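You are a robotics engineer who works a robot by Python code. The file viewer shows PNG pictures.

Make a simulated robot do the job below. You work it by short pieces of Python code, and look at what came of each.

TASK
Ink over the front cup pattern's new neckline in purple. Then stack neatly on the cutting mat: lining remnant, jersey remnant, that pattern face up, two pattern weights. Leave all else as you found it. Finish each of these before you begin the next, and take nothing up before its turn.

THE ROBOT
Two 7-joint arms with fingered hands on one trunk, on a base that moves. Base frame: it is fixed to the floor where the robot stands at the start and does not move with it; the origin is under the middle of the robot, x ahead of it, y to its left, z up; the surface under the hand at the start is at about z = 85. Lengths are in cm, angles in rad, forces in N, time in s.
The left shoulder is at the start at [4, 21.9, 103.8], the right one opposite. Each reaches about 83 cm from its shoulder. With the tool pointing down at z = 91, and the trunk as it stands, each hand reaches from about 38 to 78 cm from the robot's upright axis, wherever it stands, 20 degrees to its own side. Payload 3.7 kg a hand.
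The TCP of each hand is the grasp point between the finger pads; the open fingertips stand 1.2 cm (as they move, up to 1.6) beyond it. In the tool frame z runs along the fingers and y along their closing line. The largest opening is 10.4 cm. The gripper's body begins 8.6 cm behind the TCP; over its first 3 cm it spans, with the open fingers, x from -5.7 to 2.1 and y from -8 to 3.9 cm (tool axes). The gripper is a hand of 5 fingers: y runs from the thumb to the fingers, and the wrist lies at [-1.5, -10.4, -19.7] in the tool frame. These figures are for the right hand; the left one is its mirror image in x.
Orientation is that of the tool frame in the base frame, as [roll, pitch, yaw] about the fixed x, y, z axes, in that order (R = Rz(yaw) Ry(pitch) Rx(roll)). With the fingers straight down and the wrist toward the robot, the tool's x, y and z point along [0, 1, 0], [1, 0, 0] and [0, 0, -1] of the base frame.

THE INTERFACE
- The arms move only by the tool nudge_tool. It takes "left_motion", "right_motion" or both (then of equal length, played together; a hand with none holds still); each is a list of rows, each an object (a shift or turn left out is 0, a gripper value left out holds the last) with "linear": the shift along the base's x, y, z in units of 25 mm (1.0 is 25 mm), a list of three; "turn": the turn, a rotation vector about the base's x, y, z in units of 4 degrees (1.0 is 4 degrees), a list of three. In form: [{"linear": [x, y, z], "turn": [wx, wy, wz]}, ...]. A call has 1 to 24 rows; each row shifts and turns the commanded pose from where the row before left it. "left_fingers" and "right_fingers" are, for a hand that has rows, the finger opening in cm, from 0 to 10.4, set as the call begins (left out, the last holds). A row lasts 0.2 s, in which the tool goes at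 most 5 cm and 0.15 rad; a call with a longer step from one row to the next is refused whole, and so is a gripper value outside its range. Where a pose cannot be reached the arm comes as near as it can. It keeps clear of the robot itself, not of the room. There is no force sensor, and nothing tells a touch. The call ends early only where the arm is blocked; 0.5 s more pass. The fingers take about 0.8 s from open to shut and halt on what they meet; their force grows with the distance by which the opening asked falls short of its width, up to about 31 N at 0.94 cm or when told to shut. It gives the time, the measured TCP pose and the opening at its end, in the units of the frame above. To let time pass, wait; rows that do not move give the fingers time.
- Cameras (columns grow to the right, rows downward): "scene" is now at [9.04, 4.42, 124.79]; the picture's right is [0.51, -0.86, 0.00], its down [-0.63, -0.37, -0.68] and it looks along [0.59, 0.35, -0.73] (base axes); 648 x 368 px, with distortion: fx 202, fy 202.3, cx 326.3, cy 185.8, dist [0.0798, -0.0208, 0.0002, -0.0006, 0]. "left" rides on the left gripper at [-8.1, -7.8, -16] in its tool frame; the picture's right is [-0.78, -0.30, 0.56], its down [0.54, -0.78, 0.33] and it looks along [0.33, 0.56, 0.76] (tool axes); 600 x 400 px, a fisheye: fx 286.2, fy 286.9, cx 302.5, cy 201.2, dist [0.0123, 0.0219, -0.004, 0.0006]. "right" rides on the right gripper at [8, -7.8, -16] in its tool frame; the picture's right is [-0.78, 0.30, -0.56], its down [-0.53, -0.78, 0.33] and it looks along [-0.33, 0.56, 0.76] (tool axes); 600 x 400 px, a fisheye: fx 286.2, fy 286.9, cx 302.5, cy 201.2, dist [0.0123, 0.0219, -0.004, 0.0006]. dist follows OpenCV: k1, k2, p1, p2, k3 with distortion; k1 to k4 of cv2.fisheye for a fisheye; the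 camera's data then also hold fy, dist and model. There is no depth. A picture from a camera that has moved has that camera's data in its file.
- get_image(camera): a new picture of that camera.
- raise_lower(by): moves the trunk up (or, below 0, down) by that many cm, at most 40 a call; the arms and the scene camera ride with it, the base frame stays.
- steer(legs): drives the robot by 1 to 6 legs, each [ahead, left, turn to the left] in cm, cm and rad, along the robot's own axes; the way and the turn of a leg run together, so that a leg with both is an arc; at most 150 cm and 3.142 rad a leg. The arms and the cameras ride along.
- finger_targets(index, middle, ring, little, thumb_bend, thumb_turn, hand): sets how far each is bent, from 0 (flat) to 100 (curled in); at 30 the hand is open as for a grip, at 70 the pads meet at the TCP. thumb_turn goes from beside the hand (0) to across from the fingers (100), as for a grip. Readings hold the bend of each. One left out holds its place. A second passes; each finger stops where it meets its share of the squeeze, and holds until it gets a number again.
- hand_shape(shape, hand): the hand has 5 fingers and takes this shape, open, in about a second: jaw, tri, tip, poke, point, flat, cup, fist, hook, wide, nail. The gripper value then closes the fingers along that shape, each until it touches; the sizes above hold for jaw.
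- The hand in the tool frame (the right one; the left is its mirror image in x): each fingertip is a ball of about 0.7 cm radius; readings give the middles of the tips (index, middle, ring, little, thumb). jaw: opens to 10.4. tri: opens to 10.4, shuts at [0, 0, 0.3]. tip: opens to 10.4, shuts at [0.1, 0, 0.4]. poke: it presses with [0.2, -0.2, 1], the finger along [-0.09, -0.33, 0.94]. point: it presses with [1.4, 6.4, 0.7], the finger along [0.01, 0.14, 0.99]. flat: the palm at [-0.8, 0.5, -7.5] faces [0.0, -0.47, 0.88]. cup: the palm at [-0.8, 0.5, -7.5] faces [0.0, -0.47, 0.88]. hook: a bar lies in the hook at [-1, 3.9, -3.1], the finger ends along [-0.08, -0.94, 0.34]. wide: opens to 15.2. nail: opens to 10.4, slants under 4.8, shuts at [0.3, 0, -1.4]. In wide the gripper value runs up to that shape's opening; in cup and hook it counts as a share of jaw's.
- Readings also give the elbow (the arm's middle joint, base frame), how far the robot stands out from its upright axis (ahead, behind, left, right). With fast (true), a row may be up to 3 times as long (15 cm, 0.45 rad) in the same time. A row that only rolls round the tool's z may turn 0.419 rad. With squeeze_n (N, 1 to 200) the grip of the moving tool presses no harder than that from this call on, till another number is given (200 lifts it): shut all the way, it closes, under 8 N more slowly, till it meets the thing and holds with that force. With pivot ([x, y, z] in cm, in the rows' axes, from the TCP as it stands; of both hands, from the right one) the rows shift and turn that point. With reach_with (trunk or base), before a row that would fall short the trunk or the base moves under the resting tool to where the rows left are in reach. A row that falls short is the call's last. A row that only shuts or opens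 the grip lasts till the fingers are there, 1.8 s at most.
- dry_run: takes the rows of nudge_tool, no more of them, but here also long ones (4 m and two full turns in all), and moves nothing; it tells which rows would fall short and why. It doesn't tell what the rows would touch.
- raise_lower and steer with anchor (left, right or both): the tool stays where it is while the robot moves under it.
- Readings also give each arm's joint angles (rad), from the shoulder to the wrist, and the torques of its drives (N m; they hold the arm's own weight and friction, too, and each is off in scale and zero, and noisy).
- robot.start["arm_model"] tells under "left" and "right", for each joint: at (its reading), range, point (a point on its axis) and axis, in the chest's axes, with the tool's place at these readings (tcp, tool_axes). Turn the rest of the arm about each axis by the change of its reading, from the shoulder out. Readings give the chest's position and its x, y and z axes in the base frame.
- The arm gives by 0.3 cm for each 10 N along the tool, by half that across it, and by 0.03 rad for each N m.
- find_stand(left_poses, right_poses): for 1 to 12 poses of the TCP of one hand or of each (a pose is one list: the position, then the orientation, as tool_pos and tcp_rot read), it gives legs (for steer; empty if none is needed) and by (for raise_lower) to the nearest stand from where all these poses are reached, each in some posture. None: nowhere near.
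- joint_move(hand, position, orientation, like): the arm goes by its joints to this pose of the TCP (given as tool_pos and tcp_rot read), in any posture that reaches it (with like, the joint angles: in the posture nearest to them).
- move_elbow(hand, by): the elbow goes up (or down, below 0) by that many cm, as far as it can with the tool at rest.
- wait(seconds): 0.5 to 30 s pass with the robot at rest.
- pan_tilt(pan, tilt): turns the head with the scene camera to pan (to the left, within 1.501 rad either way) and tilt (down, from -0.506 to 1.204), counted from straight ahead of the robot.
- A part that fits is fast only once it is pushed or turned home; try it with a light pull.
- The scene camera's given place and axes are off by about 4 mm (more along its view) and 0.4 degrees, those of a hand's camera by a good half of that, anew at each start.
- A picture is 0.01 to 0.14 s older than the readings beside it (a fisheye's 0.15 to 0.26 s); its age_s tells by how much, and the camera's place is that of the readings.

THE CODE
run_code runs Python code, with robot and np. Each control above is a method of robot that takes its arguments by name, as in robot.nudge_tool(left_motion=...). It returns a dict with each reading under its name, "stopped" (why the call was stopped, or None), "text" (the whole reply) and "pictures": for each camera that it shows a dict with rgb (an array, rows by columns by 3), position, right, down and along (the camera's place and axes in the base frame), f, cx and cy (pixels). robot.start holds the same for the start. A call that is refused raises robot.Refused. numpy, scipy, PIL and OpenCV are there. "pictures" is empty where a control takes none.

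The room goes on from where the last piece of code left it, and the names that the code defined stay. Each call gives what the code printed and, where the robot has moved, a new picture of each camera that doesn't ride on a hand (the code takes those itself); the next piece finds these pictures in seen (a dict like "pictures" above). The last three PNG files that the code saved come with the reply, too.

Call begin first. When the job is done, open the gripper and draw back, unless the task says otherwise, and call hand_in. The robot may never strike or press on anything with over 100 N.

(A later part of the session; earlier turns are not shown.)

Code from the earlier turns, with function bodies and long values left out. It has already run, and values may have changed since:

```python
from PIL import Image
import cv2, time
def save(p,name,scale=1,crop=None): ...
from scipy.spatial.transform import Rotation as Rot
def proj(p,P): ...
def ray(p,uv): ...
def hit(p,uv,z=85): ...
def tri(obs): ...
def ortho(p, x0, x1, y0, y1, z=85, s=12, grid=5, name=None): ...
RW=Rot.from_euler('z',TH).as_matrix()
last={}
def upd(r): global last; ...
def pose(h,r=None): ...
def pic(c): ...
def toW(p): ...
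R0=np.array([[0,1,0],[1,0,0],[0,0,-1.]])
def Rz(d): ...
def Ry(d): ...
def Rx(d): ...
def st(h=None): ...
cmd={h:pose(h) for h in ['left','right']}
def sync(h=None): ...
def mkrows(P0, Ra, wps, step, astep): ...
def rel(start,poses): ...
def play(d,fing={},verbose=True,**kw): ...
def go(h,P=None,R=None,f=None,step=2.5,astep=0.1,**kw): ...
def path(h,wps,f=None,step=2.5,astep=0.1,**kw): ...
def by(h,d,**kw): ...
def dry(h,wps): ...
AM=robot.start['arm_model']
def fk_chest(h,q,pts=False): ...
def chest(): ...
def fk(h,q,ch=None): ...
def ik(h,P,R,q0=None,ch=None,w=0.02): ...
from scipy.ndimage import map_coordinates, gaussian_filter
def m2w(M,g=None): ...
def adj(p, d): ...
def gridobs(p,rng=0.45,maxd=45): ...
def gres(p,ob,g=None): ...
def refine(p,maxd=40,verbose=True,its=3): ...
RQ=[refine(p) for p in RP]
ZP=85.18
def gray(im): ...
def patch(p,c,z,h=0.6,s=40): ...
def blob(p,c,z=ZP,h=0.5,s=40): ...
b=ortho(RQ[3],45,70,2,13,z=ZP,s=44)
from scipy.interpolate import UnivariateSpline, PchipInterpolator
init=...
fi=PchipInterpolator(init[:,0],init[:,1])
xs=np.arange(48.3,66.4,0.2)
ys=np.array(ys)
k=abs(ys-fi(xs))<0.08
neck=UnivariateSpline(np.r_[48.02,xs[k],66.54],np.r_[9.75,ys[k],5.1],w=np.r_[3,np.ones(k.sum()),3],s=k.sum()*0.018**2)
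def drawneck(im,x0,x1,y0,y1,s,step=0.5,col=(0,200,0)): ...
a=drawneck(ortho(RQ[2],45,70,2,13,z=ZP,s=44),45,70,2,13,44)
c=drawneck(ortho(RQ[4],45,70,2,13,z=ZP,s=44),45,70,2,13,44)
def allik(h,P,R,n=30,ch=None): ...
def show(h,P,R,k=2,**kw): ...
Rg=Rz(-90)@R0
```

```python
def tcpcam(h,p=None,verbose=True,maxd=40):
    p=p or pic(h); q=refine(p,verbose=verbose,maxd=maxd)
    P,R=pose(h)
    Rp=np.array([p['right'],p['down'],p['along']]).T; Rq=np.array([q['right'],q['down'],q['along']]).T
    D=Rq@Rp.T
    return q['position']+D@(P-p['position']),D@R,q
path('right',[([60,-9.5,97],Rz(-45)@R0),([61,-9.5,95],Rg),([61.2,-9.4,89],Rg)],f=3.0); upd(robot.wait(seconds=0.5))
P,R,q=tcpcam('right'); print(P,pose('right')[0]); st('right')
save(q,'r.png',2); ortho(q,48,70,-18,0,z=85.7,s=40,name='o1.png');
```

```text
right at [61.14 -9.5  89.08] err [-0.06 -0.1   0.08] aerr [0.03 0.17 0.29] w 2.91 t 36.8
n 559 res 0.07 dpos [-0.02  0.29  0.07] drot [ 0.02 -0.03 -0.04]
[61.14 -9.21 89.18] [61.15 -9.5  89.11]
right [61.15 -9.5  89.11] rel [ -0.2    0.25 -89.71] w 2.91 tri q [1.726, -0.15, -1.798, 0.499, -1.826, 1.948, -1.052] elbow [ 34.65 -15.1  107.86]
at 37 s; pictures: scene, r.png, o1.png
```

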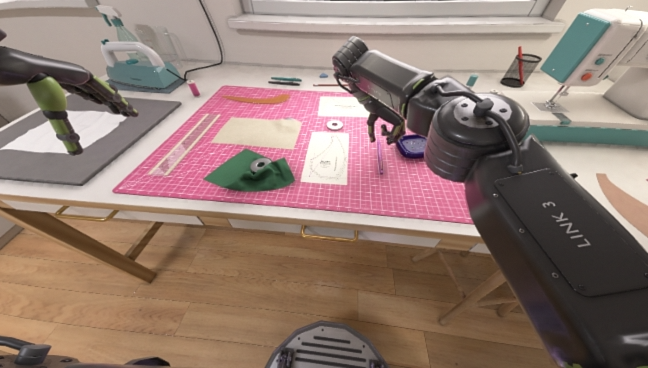

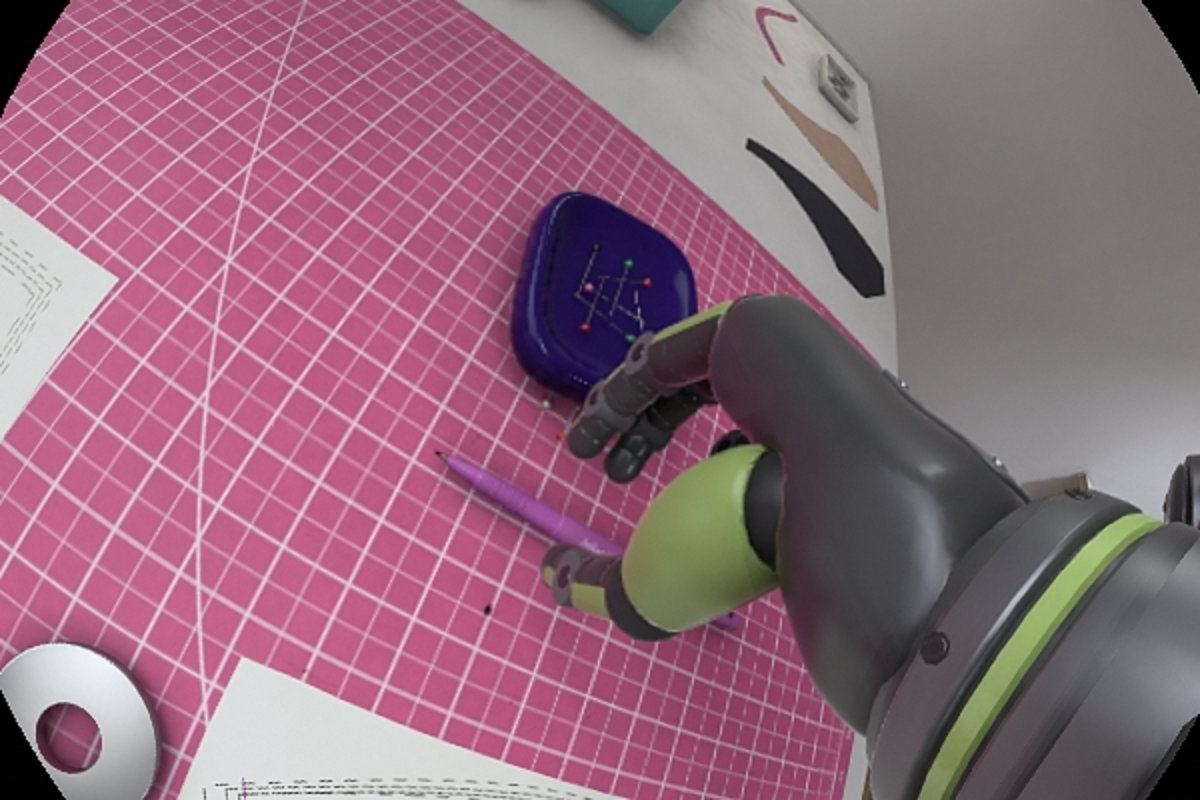

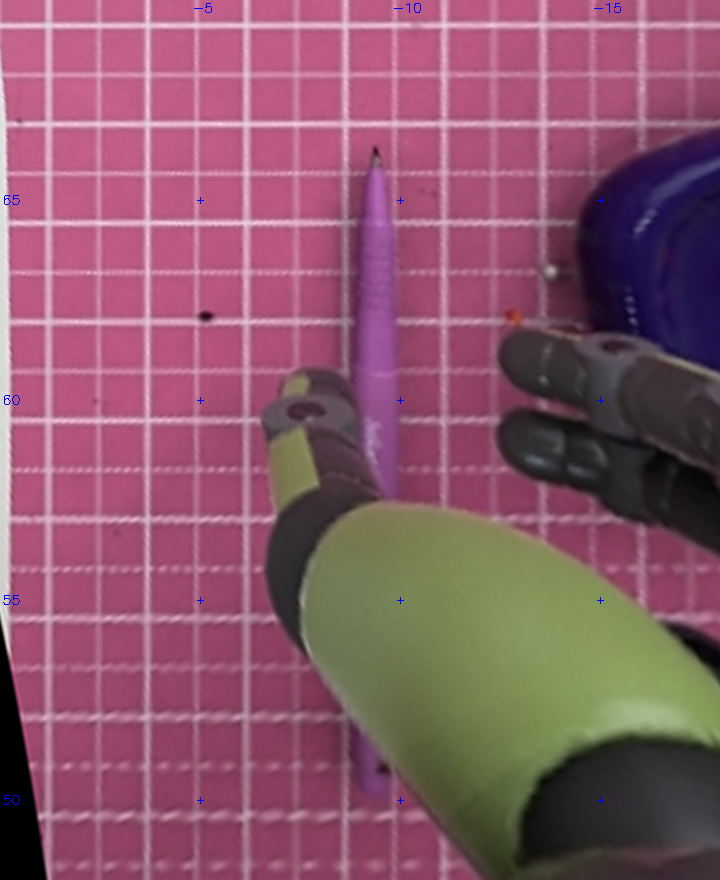

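```python
go('right',[61.25,-9.55,87.2],f=2.4,step=1)
for i in range(4):
    upd(robot.wait(seconds=0.5)); P,R,q=tcpcam('right',verbose=False)
    print('cmd',cmd['right'][0],'cam',P,'read',pose('right')[0],last['right_joint torques'],last['right_fingertips'][:2],last['right_fingertips'][4])
    if i<3: by('right',[0,0,-0.3],verbose=False)
save(q,'r.png',4,crop=(200,160,400,340))
```

```text
right at [61.15 -9.76 87.27] err [-0.1  -0.21  0.07] aerr [0.03 0.29 0.29] w 2.34 t 38.2
cmd [61.25 -9.55 87.2 ] cam [61.15 -9.56 87.31] read [61.15 -9.74 87.29] [18.55, -0.18, 4.0, -2.68, -0.72, 0.33, 0.02] [[0.91, 1.87, 0.34], [-0.93, 1.93, 0.38]] [-0.04, -1.95, 0.31]
cmd [61.25 -9.55 86.9 ] cam [61.14 -9.58 86.99] read [61.1  -9.86 86.94] [18.69, -0.1, 4.05, -2.75, -0.72, 0.36, 0.02] [[0.91, 1.87, 0.34], [-0.93, 1.93, 0.38]] [-0.04, -1.95, 0.31]
cmd [61.25 -9.55 86.6 ] cam [61.02 -9.55 86.72] read [61.07 -9.68 86.66] [18.48, -0.26, 3.89, -2.75, -0.7, 0.32, 0.04] [[0.91, 1.87, 0.34], [-0.93, 1.93, 0.38]] [-0.04, -1.95, 0.31]
cmd [61.25 -9.55 86.3 ] cam [61.22 -9.56 86.44] read [61.17 -9.68 86.48] [16.78, 0.02, 3.9, -2.15, -0.41, 0.15, 0.03] [[0.91, 1.87, 0.34], [-0.88, 1.89, 0.26]] [-0.04, -1.95, 0.31]
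at 42 s; pictures: scene, r.png
```

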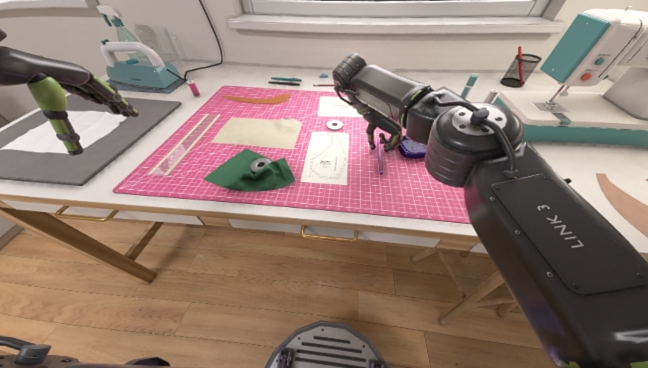

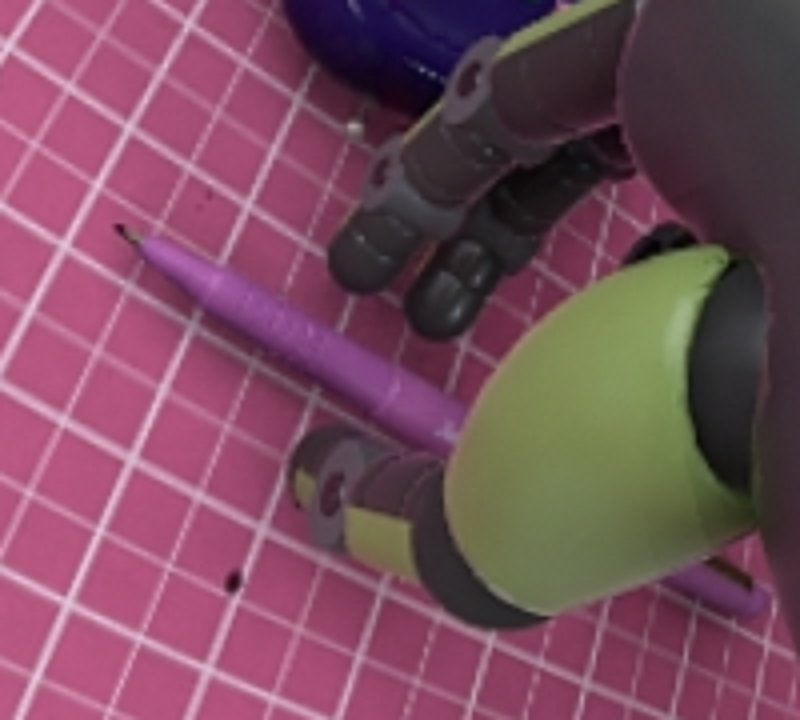

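```python
go('right',[61.25,-9.45,86.2])
def rep(h='right'):
    print('w',last[h+'_grip_width'],'bend',last[h+'_bend'],'tips',last[h+'_fingertips'],'tq',last[h+'_joint torques'])
rep()
go('right',f=0,squeeze_n=15); rep()
qa=pic('right')
by('right',[0,0,2.4],step=0.6); rep(); upd(robot.wait(seconds=0.5))
P,R,q=tcpcam('right'); print(P)
Image.fromarray(np.hstack([cv2.resize(x['rgb'][160:340,200:400],None,fx=3.5,fy=3.5,interpolation=cv2.INTER_CUBIC) for x in (qa,q)])).save('r.png')
```

```text
right at [61.16 -9.61 86.54] err [-0.09 -0.16  0.34] aerr [0.15 0.11 0.29] w 2.39 t 42.4
w 2.39 bend [60.0, 61.0, 95.0, 96.0, 62.0, 100.0] tips [[0.91, 1.87, 0.34], [-0.88, 1.89, 0.26], [-2.48, -0.7, -5.45], [-3.64, -0.79, -6.22], [-0.04, -1.95, 0.31]] tq [14.99, -0.73, 3.88, -2.36, -0.19, 0.04, -0.07]
right at [61.06 -9.47 86.56] err [-0.19 -0.02  0.36] aerr [0.32 0.   0.4 ] w 0.29 t 43.7
w 0.29 bend [70.0, 70.0, 96.0, 97.0, 68.0, 100.0] tips [[0.82, 0.71, 0.4], [-0.87, 0.74, 0.41], [-2.54, -0.64, -5.61], [-3.61, -0.78, -6.31], [0.08, -1.18, 0.39]] tq [14.51, 0.64, 3.13, -2.6, -0.62, 0.39, 0.03]
right at [61.17 -9.55 88.82] err [-0.08 -0.1   0.22] aerr [-0.03  0.11  0.23] w 0.28 t 45.0
w 0.28 bend [70.0, 70.0, 100.0, 100.0, 68.0, 100.0] tips [[0.82, 0.71, 0.4], [-0.87, 0.74, 0.41], [-2.52, -0.49, -6.49], [-3.78, -0.48, -7.0], [-0.03, -1.14, 0.3]] tq [18.38, -0.33, 3.62, -2.93, -0.73, 0.36, 0.0]
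n 546 res 0.07 dpos [0.02 0.06 0.05] drot [ 0.01 -0.11  0.05]
[61.23 -9.47 88.84]
at 46 s; pictures: scene, r.png
```

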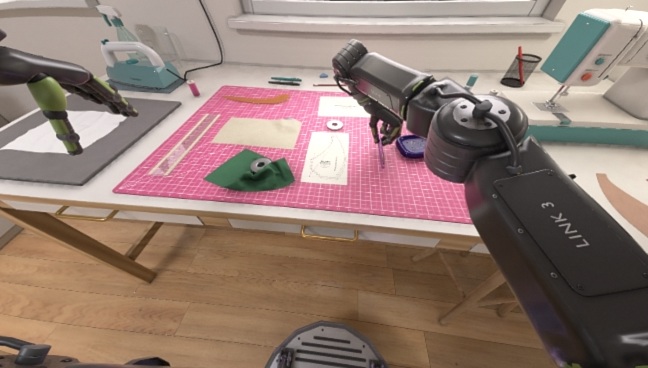

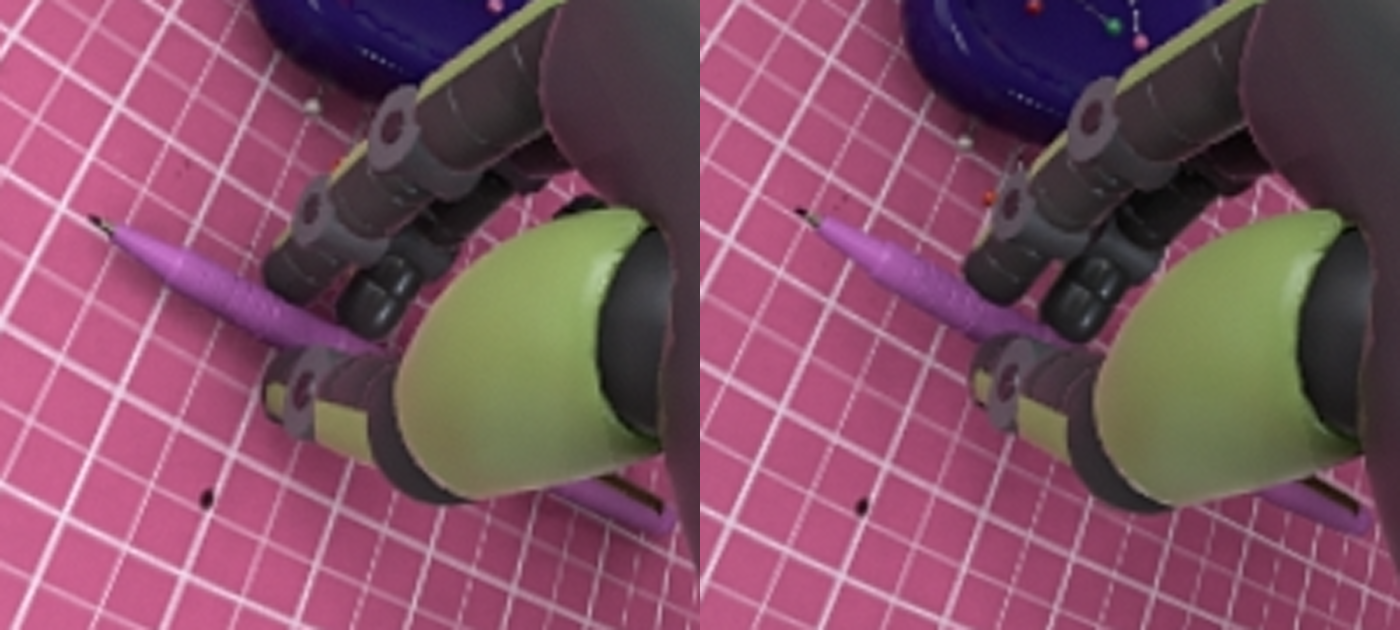

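```python
for t in [20,35]:
  for yaw in [75,90]:
    RR=Rz(yaw)@Ry(-t)@R0; RL=Rz(yaw-180)@Ry(-t)@R0
    PR=np.array([47,0,93.]); PL=PR-7*RR[:,0]
    print('t',t,'yaw',yaw); print(' R'); show('right',PR,RR,3,n=16); print(' L'); show('left',PL,RL,3,n=16)
```

```text
t 20 yaw 75
 R
   margin 0.69 [ 1.04  0.46 -0.67  1.82  1.43 -1.29 -0.25] elbow [ 30.01 -34.88  90.11] wrist [ 44.16 -16.39 107.97]
   margin 0.49 [ 1.99  0.68 -1.98  1.82 -0.76  0.44  2.52] elbow [ 28.21 -40.42 113.38] wrist [ 44.16 -16.39 107.96]
   margin 0.46 [ 0.9   0.25 -0.42  1.82  1.26 -1.55 -0.31] elbow [ 29.67 -29.08  85.83] wrist [ 44.16 -16.39 107.97]
 L
   margin 0.71 [ 1.66  0.31 -1.6   0.95 -0.55  1.29  1.83] elbow [ 34.84  29.63 106.29] wrist [ 59.5   13.8  107.95]
   margin 0.21 [ 1.22  0.01 -0.37  0.95  1.44 -1.8  -1.07] elbow [34.62 21.57 94.48] wrist [ 59.5   13.79 107.96]
   margin 0.17 [ 1.21 -0.01 -0.3   0.95  1.38 -1.83 -1.08] elbow [34.53 20.78 94.22] wrist [ 59.5   13.79 107.96]
t 20 yaw 90
 R
   margin 0.80 [ 1.78  0.65 -1.73  1.63 -0.66  0.78  2.2 ] elbow [ 30.24 -39.52 108.83] wrist [ 48.5  -16.57 107.96]
   margin 0.55 [ 1.05  0.36 -0.61  1.63  1.61 -1.46 -0.57] elbow [ 31.2  -32.11  90.08] wrist [ 48.5  -16.56 107.97]
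   margin 0.30 [ 0.94  0.15 -0.34  1.63  1.38 -1.71 -0.59] elbow [ 30.81 -26.14  86.6 ] wrist [ 48.5  -16.56 107.97]
 L
   margin 0.89 [ 1.71  0.49 -1.67  1.25 -0.6   0.97  2.05] elbow [ 32.75  35.11 107.44] wrist [ 55.5   16.57 107.95]
   margin 0.43 [ 1.13  0.19 -0.49  1.25  1.5  -1.58 -0.79] elbow [33.27 26.9  91.84] wrist [ 55.5   16.56 107.96]
   margin 0.32 [ 1.09  0.09 -0.33  1.25  1.35 -1.69 -0.81] elbow [33.09 24.18 90.61] wrist [ 55.51  16.56 107.96]
t 35 yaw 75
 R
   margin 0.63 [ 0.85  0.51 -0.57  1.88  1.52 -1.06 -0.4 ] elbow [ 26.5  -36.59  86.15] wrist [ 43.31 -19.59 103.17]
   margin 0.63 [ 0.73  0.27 -0.31  1.88  1.35 -1.34 -0.45] elbow [ 26.04 -29.92  81.81] wrist [ 43.31 -19.59 103.17]
   margin 0.63 [ 1.74  0.82 -1.8   1.88 -0.57  0.31  2.16] elbow [ 27.15 -43.8  106.91] wrist [ 43.3  -19.59 103.17]
 L
   margin 0.71 [ 1.53  0.35 -1.48  0.92 -0.42  1.29  1.7 ] elbow [ 34.56  30.98 102.33] wrist [ 60.36  16.99 103.16]
   margin 0.23 [ 1.13  0.01 -0.22  0.92  1.54 -1.77 -1.14] elbow [33.69 21.6  91.8 ] wrist [ 60.36  16.99 103.17]
   margin 0.21 [ 1.13 -0.01 -0.18  0.92  1.5  -1.8  -1.15] elbow [33.65 21.07 91.7 ] wrist [ 60.36  16.99 103.17]
t 35 yaw 90
 R
   margin 0.86 [ 1.57  0.74 -1.58  1.65 -0.48  0.71  1.94] elbow [ 29.07 -41.87 103.52] wrist [ 48.5  -19.88 103.17]
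   margin 0.68 [ 0.89  0.37 -0.48  1.65  1.72 -1.32 -0.71] elbow [ 28.48 -32.72  85.99] wrist [ 48.5  -19.88 103.17]
   margin 0.42 [ 0.8   0.14 -0.21  1.65  1.49 -1.59 -0.7 ] elbow [ 28.13 -26.    82.96] wrist [ 48.5  -19.88 103.17]
 L
   margin 0.97 [ 1.54  0.57 -1.53  1.28 -0.44  0.91  1.84] elbow [ 31.89  37.3  102.82] wrist [ 55.5   19.87 103.16]
   margin 0.52 [ 1.    0.2  -0.36  1.28  1.62 -1.48 -0.9 ] elbow [31.41 27.34 88.16] wrist [ 55.51  19.87 103.17]
   margin 0.40 [ 0.97  0.09 -0.2   1.28  1.47 -1.61 -0.9 ] elbow [31.29 24.23 87.17] wrist [ 55.51  19.87 103.17]
at 46 s; pictures: none, as the robot has not moved
```

```python
path('right',[([60,-10,95],Rg),([54,-12,100],Rz(-40)@R0)],step=1.5,astep=0.06); st('right'); rep()
RRh=Rz(90)@Ry(-35)@R0; RLh=Rz(-90)@Ry(-35)@R0
def jpath(h,P,R,q0,extra=[]):
    q,e,_=ik(h,np.array(P,float),R,q0); qa=np.array(last[h+'_joint angles']); print('q',q,e)
    for s in np.linspace(0,1,7):
        p,Rr,pts=fk(h,qa+(q-qa)*s); sg=1 if h=='right' else -1
        print(p,'z',Rr[:,2],'cam',p+Rr@np.array([8*sg,-7.8,-16]),'wrist',pts[5],'elb',pts[3],[p+Rr@np.array(x) for x in extra])
    return q
qR=jpath('right',[50,-10,100],RRh,[1.57,0.74,-1.58,1.65,-0.48,0.71,1.94],[(5,0,1),(-11,0,1)])
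qL=jpath('left',[54,14,100],RLh,[1.54,0.57,-1.53,1.28,-0.44,0.91,1.84])
q=pic('right'); save(q,'r.png',3.5,crop=(200,160,400,340))
```

```text
right at [ 53.74 -12.26 100.19] err [-0.26 -0.26  0.19] aerr [ 0.12 -0.3   0.08] w 0.29 t 49.9
right [ 53.74 -12.26 100.19] rel [  0.22  -0.24 -39.92] w 0.29 tri q [2.152, 0.387, -1.857, 1.564, -1.672, 1.669, -1.374] elbow [ 29.52 -31.99 119.95]
w 0.29 bend [70.0, 70.0, 100.0, 100.0, 68.0, 100.0] tips [[0.95, 0.64, 0.4], [-0.87, 0.74, 0.41], [-2.48, -0.4, -6.45], [-3.7, -0.56, -7.01], [-0.19, -1.16, 0.3]] tq [14.5, -0.91, 7.08, -4.37, -0.79, 0.02, -0.03]
q [ 1.67  0.85 -1.51  1.43 -0.4   1.07  1.92] 0.0016775873881271206
[ 53.55 -12.43 100.17] z [ 0.01  0.   -1.  ] cam [ 52.61  -1.36 116.21] wrist [ 44.47  -6.97 119.87] elb [ 29.41 -32.16 119.82] [array([56.76, -8.59, 99.2 ]), array([ 46.51, -20.87,  99.1 ])]
[53.32 -9.66 97.67] z [ 0.09  0.45 -0.89] cam [ 56.44  -7.92 116.86] wrist [ 46.35 -10.21 118.93] elb [ 29.82 -34.41 117.4 ] [array([58.03, -7.72, 97.98]), array([ 43.24, -12.48,  94.14])]
[53.32 -8.23 96.61] z [ 0.29  0.66 -0.69] cam [ 57.6  -16.2  113.91] wrist [ 48.06 -13.73 117.66] elb [ 29.85 -36.59 114.95] [array([58.31, -9.23, 96.31]), array([43.26, -3.93, 95.07])]
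[53.09 -8.14 96.09] z [ 0.49  0.62 -0.61] cam [ 54.87 -22.86 108.77] wrist [ 49.49 -17.5  116.09] elb [ 29.51 -38.7  112.54] [array([ 56.37, -11.33,  93.83]), array([47.44,  0.85, 99.12])]
[52.19 -8.67 96.  ] z [ 0.53  0.49 -0.69] cam [ 49.29 -25.86 104.78] wrist [ 50.59 -21.48 114.28] elb [ 28.79 -40.71 110.21] [array([ 52.16, -12.03,  92.16]), array([ 53.96,   0.26, 102.24])]
[50.83 -9.22 97.06] z [ 0.34  0.44 -0.83] cam [ 43.94 -25.8  104.7 ] wrist [ 51.27 -25.62 112.28] elb [ 27.73 -42.62 108.04] [array([ 47.45, -10.85,  93.61]), array([ 59.37,  -4.23, 101.98])]
[ 50. -10. 100.] z [ 0.    0.57 -0.82] cam [ 42.   -25.57 108.63] wrist [ 51.5  -29.88 110.17] elb [ 26.34 -44.41 106.06] [array([45.  , -9.43, 99.18]), array([61.  , -9.43, 99.18])]
q [ 1.65  0.77 -1.49  1.15 -0.39  1.27  1.84] 0.001385787059464517
[ 39.22  43.62 102.64] z [-0.  0. -1.] cam [ 31.46  35.57 118.64] wrist [ 28.79  45.06 122.38] elb [  4.87  53.37 107.54] []
[ 50.2   48.97 104.84] z [ 0.47 -0.12 -0.88] cam [ 37.74  41.02 117.58] wrist [ 31.72  49.68 117.42] elb [  6.42  53.5  103.04] []
[ 58.3  50.5 108.5] z [ 0.79 -0.16 -0.59] cam [ 41.93  42.8  115.83] wrist [ 36.26  50.95 112.3 ] elb [ 9.83 52.76 99.65] []
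[ 63.41  44.44 112.42] z [ 0.9  -0.31 -0.29] cam [ 44.44  39.96 113.32] wrist [ 41.86  48.96 108.46] elb [14.51 51.21 98.04] []
[ 64.28  31.5  113.7 ] z [ 0.77 -0.61 -0.17] cam [ 45.37  34.82 110.22] wrist [ 47.49  44.54 106.75] elb [19.64 48.91 98.58] []
[ 60.23  18.25 109.02] z [ 0.41 -0.82 -0.4 ] cam [ 45.47  30.95 107.75] wrist [ 52.2   39.06 107.36] elb [ 24.34  46.   101.28] []
[ 54.  14. 100.] z [ 0.   -0.57 -0.82] cam [ 46.    29.57 108.63] wrist [ 55.5   33.87 110.16] elb [ 27.82  42.61 105.84] []
at 50 s; pictures: scene, r.png
```

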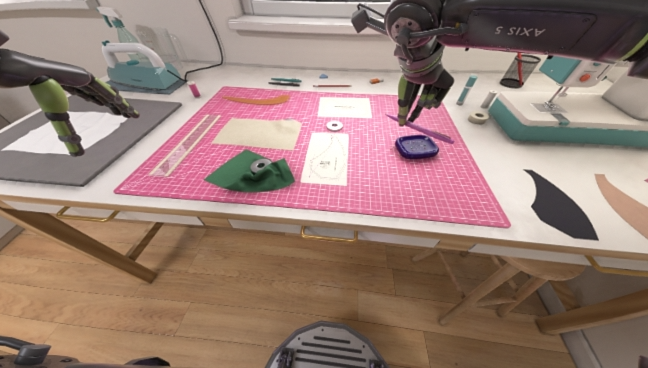

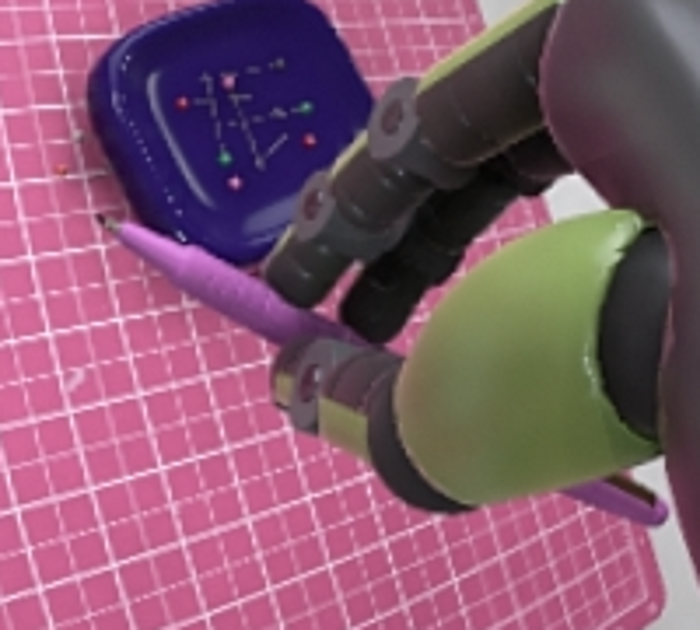

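```python
def jm(h,P,R,like=None):
    a=dict(hand=h,position=[float(v) for v in RW@np.array(P,float)],orientation=[float(v) for v in Rot.from_matrix(RW@R).as_euler('xyz')])
    if like is not None: a['like']=[float(v) for v in like]
    r=upd(robot.joint_move(**a)); cmd[h]=(np.array(P,float),R); st(h); print('t',r['t']); return r
jm('right',[50,-10,100],RRh,qR); rep()
upd(robot.hand_shape(shape='tri',hand='left'))
jm('left',[54,14,100],RLh,qL)
play({'right':mkrows(*cmd['right'],[([50,-7,91],RRh)],1.5,.1),'left':mkrows(*cmd['left'],[([57,3,96],RLh)],1.5,.1)},{'left':4})
upd(robot.wait(seconds=0.5))
PR,RRm,qr=tcpcam('right'); PL,RLm,ql=tcpcam('left'); print(PR,PL)
save(qr,'r.png',2); save(ql,'l.png',2)
```

```text
Traceback (most recent call last):
  File "code18", line 6, in <module>
    jm('right',[50,-10,100],RRh,qR); rep()
    ~~^^^^^^^^^^^^^^^^^^^^^^^^^^^^^
  File "code18", line 5, in jm
    r=upd(robot.joint_move(**a)); cmd[h]=(np.array(P,float),R); st(h); print('t',r['t']); return r
          ~~~~~~~~~~~~~~~~^^^^^
Refused: it found no way there; nothing moved
at 50 s; pictures: scene
```

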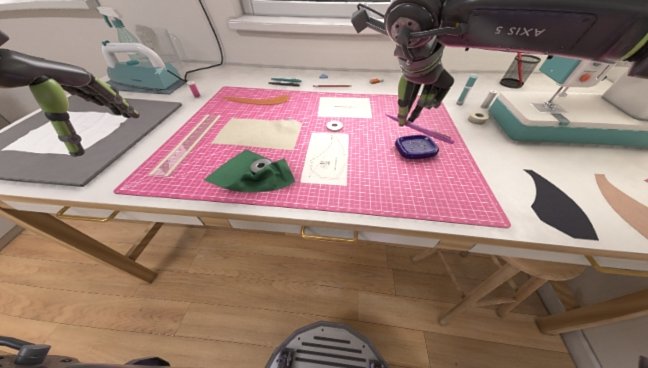

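```python
def jrows(h,qb,P1,R1,n=24,pos=None):
    qa=np.array(last[h+'_joint angles']); out=[]; P0=cmd[h][0]
    for s in np.linspace(0,1,n+1)[1:]:
        p,Rr,_=fk(h,qa+(qb-qa)*s)
        out.append((P0+(np.array(P1)-P0)*s if pos=='lin' else p,Rr))
    out[-1]=(np.array(P1,float),R1); return out
w=jrows('right',qR,[50,-10,100],RRh,pos='lin'); dry('right',w)
w2=jrows('left',qL,[54,14,100],RLh,pos='lin'); dry('left',w2);
```

```text
every row is in reach
right fingertips at the last pose, as now bent (base frame): [[49.0, 8.5, 100.1], [50.7, 9.3, 100.2], [53.9, 5.3, 105.2], [55.2, 5.3, 105.5], [50.5, 7.5, 99.2]]
left hand would fall short: row 8, 9, 10, 11 (row 8: joint 4 at its end (1 is at the shoulder); short by 1.4 cm and 0.105 rad; another posture of the arm reaches the last pose; with reach_with the robot looks for a place from which the rows are in reach)
left fingertips at the last pose, as now bent (base frame): [[46.7, 27.2, 103.1], [48.3, 27.7, 103.0], [49.9, 28.5, 103.4], [50.8, 30.2, 104.8], [43.8, 36.5, 96.4]]
at 50 s; pictures: scene
```

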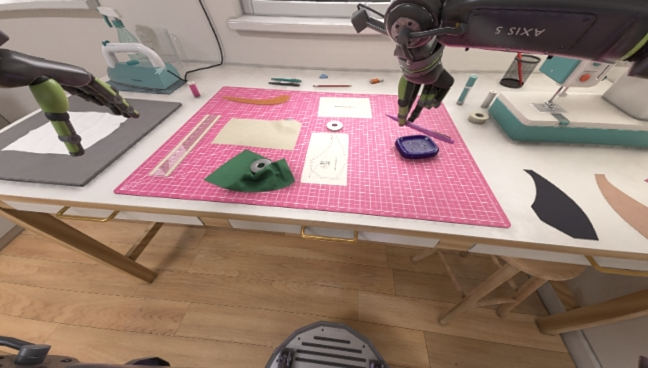

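```python
w=jrows('right',qR,[50,-10,100],RRh,n=40,pos='lin'); play({'right':w}); st('right'); rep()
upd(robot.hand_shape(shape='tri',hand='left'))
try: jm('left',[54,14,100],RLh,qL)
except robot.Refused as e:
    print(e); dry('left',jrows('left',qL,[54,14,100],RLh))
```

```text
right at [ 49.91 -10.25  99.97] err [-0.09 -0.25 -0.03] aerr [0.04 0.23 0.15] w 0.01 t 58.7
right [ 49.91 -10.25  99.97] rel [ 27.66 -27.24  87.  ] w 0.01 tri q [1.85, 0.848, -1.796, 1.438, -0.188, 1.04, 1.78] elbow [ 25.69 -44.24 109.26]
w 0.01 bend [71.0, 71.0, 100.0, 100.0, 70.0, 100.0] tips [[0.9, 0.24, 0.37], [-0.88, 0.2, 0.2], [-2.54, -0.38, -6.62], [-3.7, -0.56, -7.01], [0.0, -0.28, 0.13]] tq [13.73, -2.73, 8.81, -2.57, 1.01, -0.18, 0.06]
left [53.92 13.96 99.95] rel [-27.5  -27.64 -86.81] w 10.21 tri q [1.646, 0.785, -1.484, 1.176, -0.391, 1.251, 1.843] elbow [ 27.86  43.08 105.99]
t 64.8
at 65 s; pictures: scene
```

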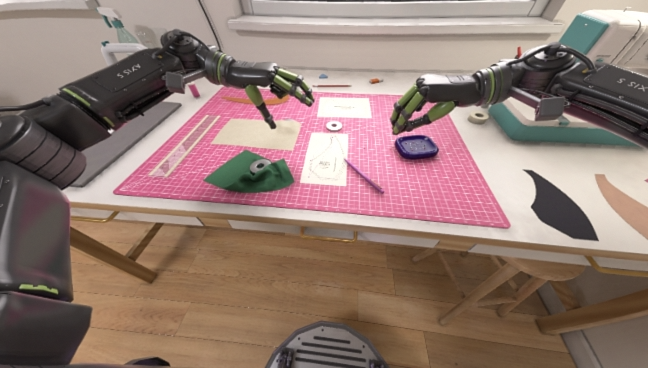

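```python
PR,RRm,qr=tcpcam('right'); PL,RLm,ql=tcpcam('left'); print(PR,PL,pose('left')[0])
save(qr,'r.png',2); save(ql,'l.png',2)
a=ortho(qr,38,70,-16,14,z=ZP,s=24);b=ortho(ql,38,70,-16,14,z=ZP,s=24); Image.fromarray(np.hstack([a,b])).save('o1.png')
```

```text
n 266 res 0.05 dpos [ 0.36 -0.18 -0.05] drot [-0.08 -0.12  0.  ]
n 143 res 0.03 dpos [-0.09 -0.14  0.06] drot [-0.13 -0.08  0.11]
[ 50.26 -10.47  99.88] [ 53.88  13.85 100.  ] [53.92 13.96 99.95]
at 65 s; pictures: r.png, l.png, o1.png
```

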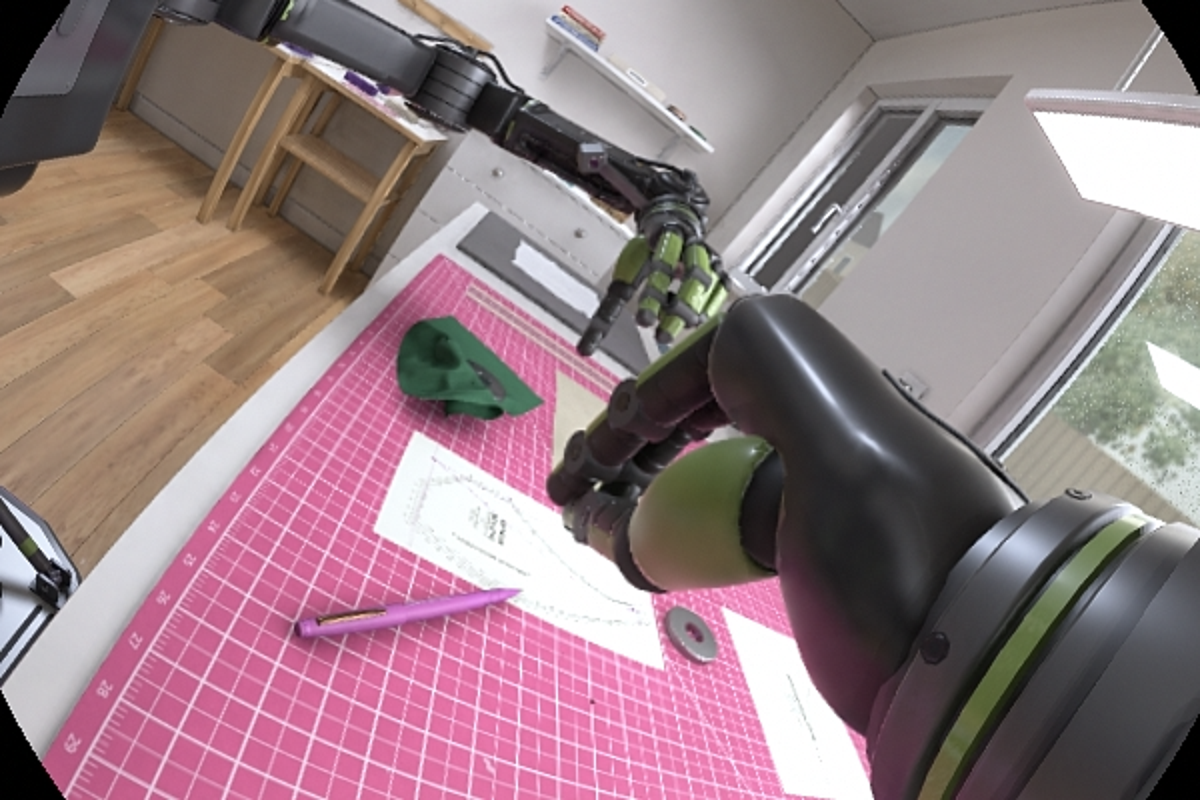

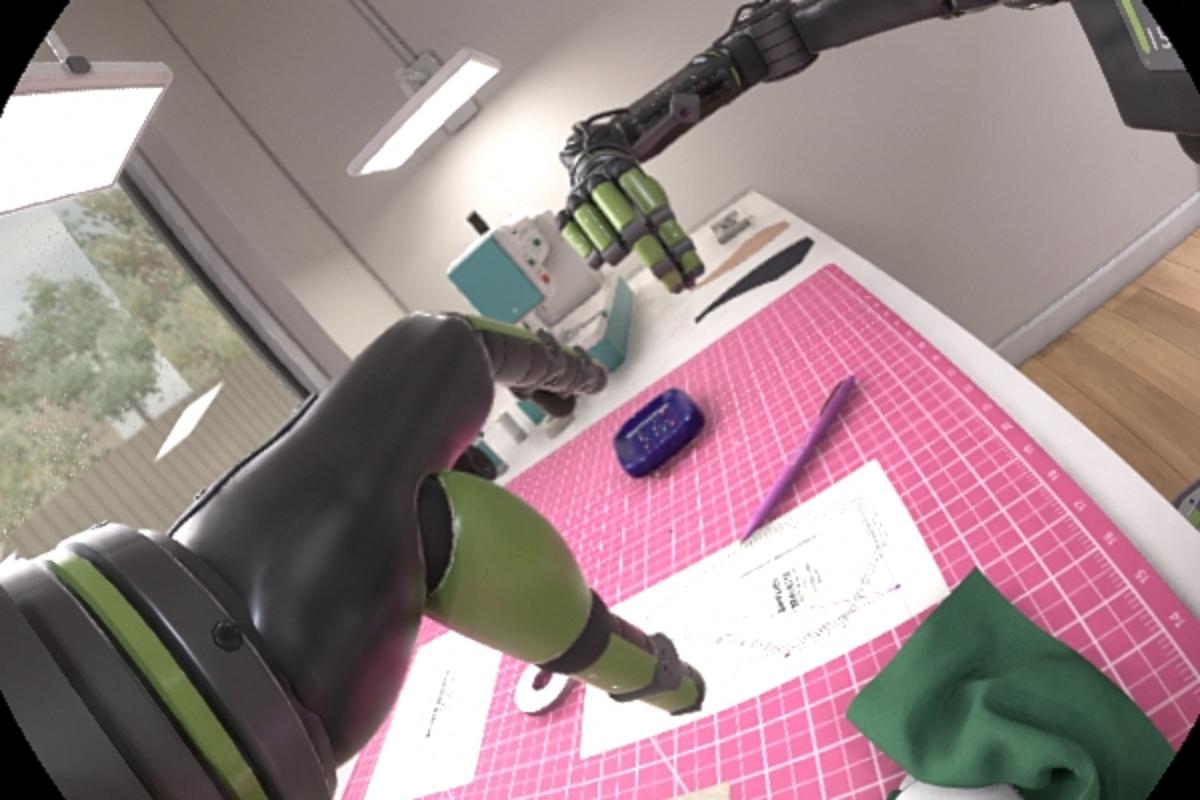

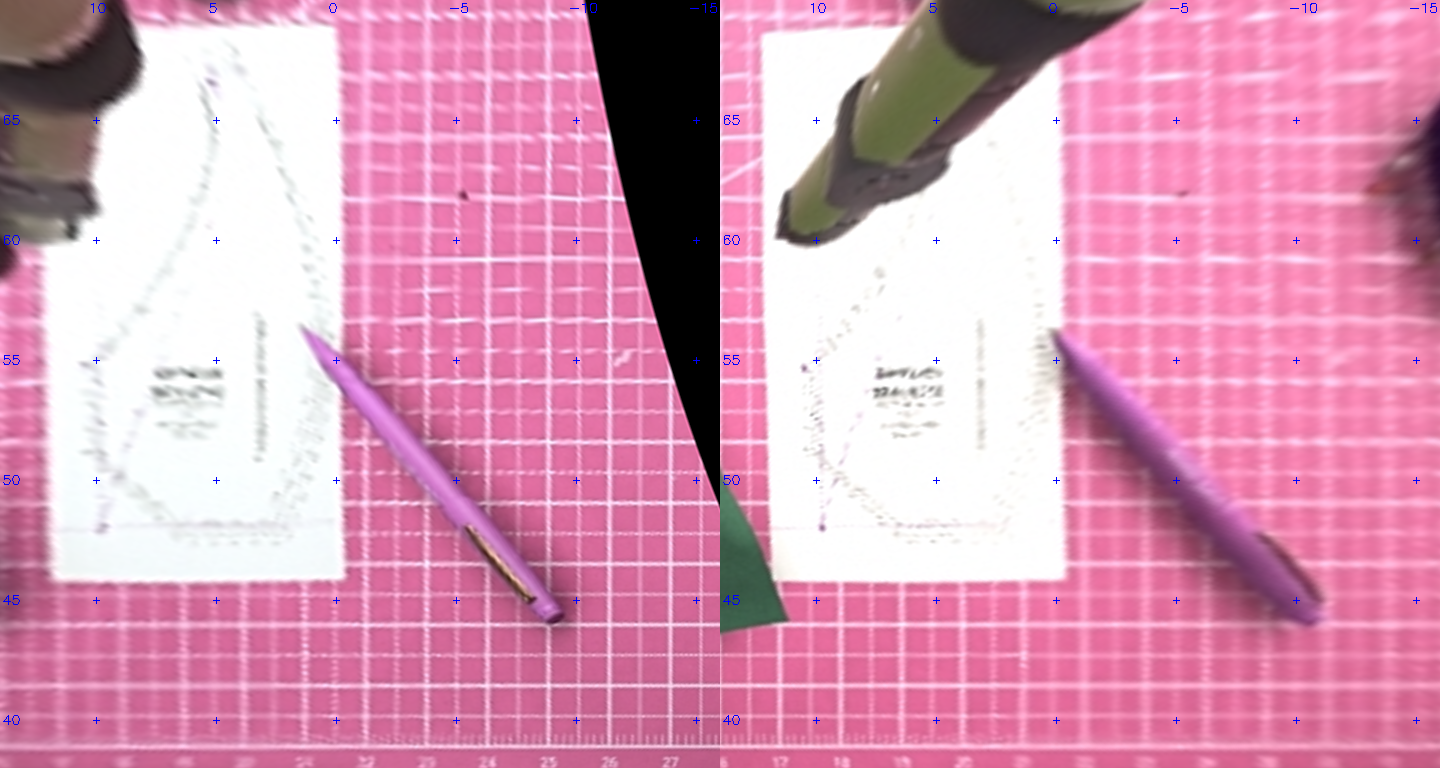

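```python
upd(robot.hand_shape(shape='nail',hand='right')); rep()
ims=[]
for w in [4.8,2.2,1.0,0]:
    go('right',f=w,verbose=False); go('right',verbose=False); rep()
    p=pic('right'); s=pic('scene')
    ims.append(np.vstack([cv2.resize(p['rgb'][170:340,240:400],(400,425),interpolation=cv2.INTER_CUBIC),cv2.resize(s['rgb'][75:150,380:450],(400,428),interpolation=cv2.INTER_CUBIC)]))
Image.fromarray(np.hstack(ims)).save('r.png')
```

```text
w 9.79 bend [32.0, 91.0, 97.0, 98.0, 32.0, 96.0] tips [[0.26, 5.63, 0.25], [-0.97, -0.58, -4.41], [-2.51, -0.71, -5.95], [-3.65, -0.77, -6.39], [0.0, -5.32, 0.32]] tq [14.01, -2.15, 8.56, -2.38, 0.95, -0.27, 0.02]
w 4.8 bend [60.0, 93.0, 95.0, 96.0, 38.0, 100.0] tips [[0.03, 3.12, -1.43], [-0.85, -0.45, -4.69], [-2.47, -0.74, -5.58], [-3.6, -0.85, -6.21], [0.13, -3.26, -1.41]] tq [13.9, -2.45, 8.47, -2.17, 0.94, -0.28, 0.05]
w 2.11 bend [72.0, 93.0, 95.0, 96.0, 50.0, 100.0] tips [[0.11, 1.91, -1.24], [-0.91, -0.38, -4.68], [-2.5, -0.72, -5.44], [-3.56, -0.79, -6.16], [0.23, -1.9, -1.57]] tq [14.15, -2.1, 8.51, -2.26, 0.94, -0.26, 0.05]
w 1.02 bend [74.0, 93.0, 95.0, 96.0, 50.0, 100.0] tips [[0.32, 1.23, -1.39], [-0.9, -0.39, -4.66], [-2.52, -0.72, -5.54], [-3.66, -0.78, -6.15], [0.32, -1.19, -1.48]] tq [14.22, -2.32, 8.59, -2.29, 0.92, -0.26, 0.04]
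w 0.02 bend [77.0, 98.0, 100.0, 100.0, 51.0, 100.0] tips [[0.47, 0.36, -1.42], [-0.89, -0.38, -5.4], [-2.52, -0.73, -6.16], [-3.56, -0.82, -6.84], [0.17, -0.67, -1.5]] tq [14.05, -2.3, 8.5, -2.32, 0.94, -0.27, 0.03]
at 73 s; pictures: scene, r.png
```

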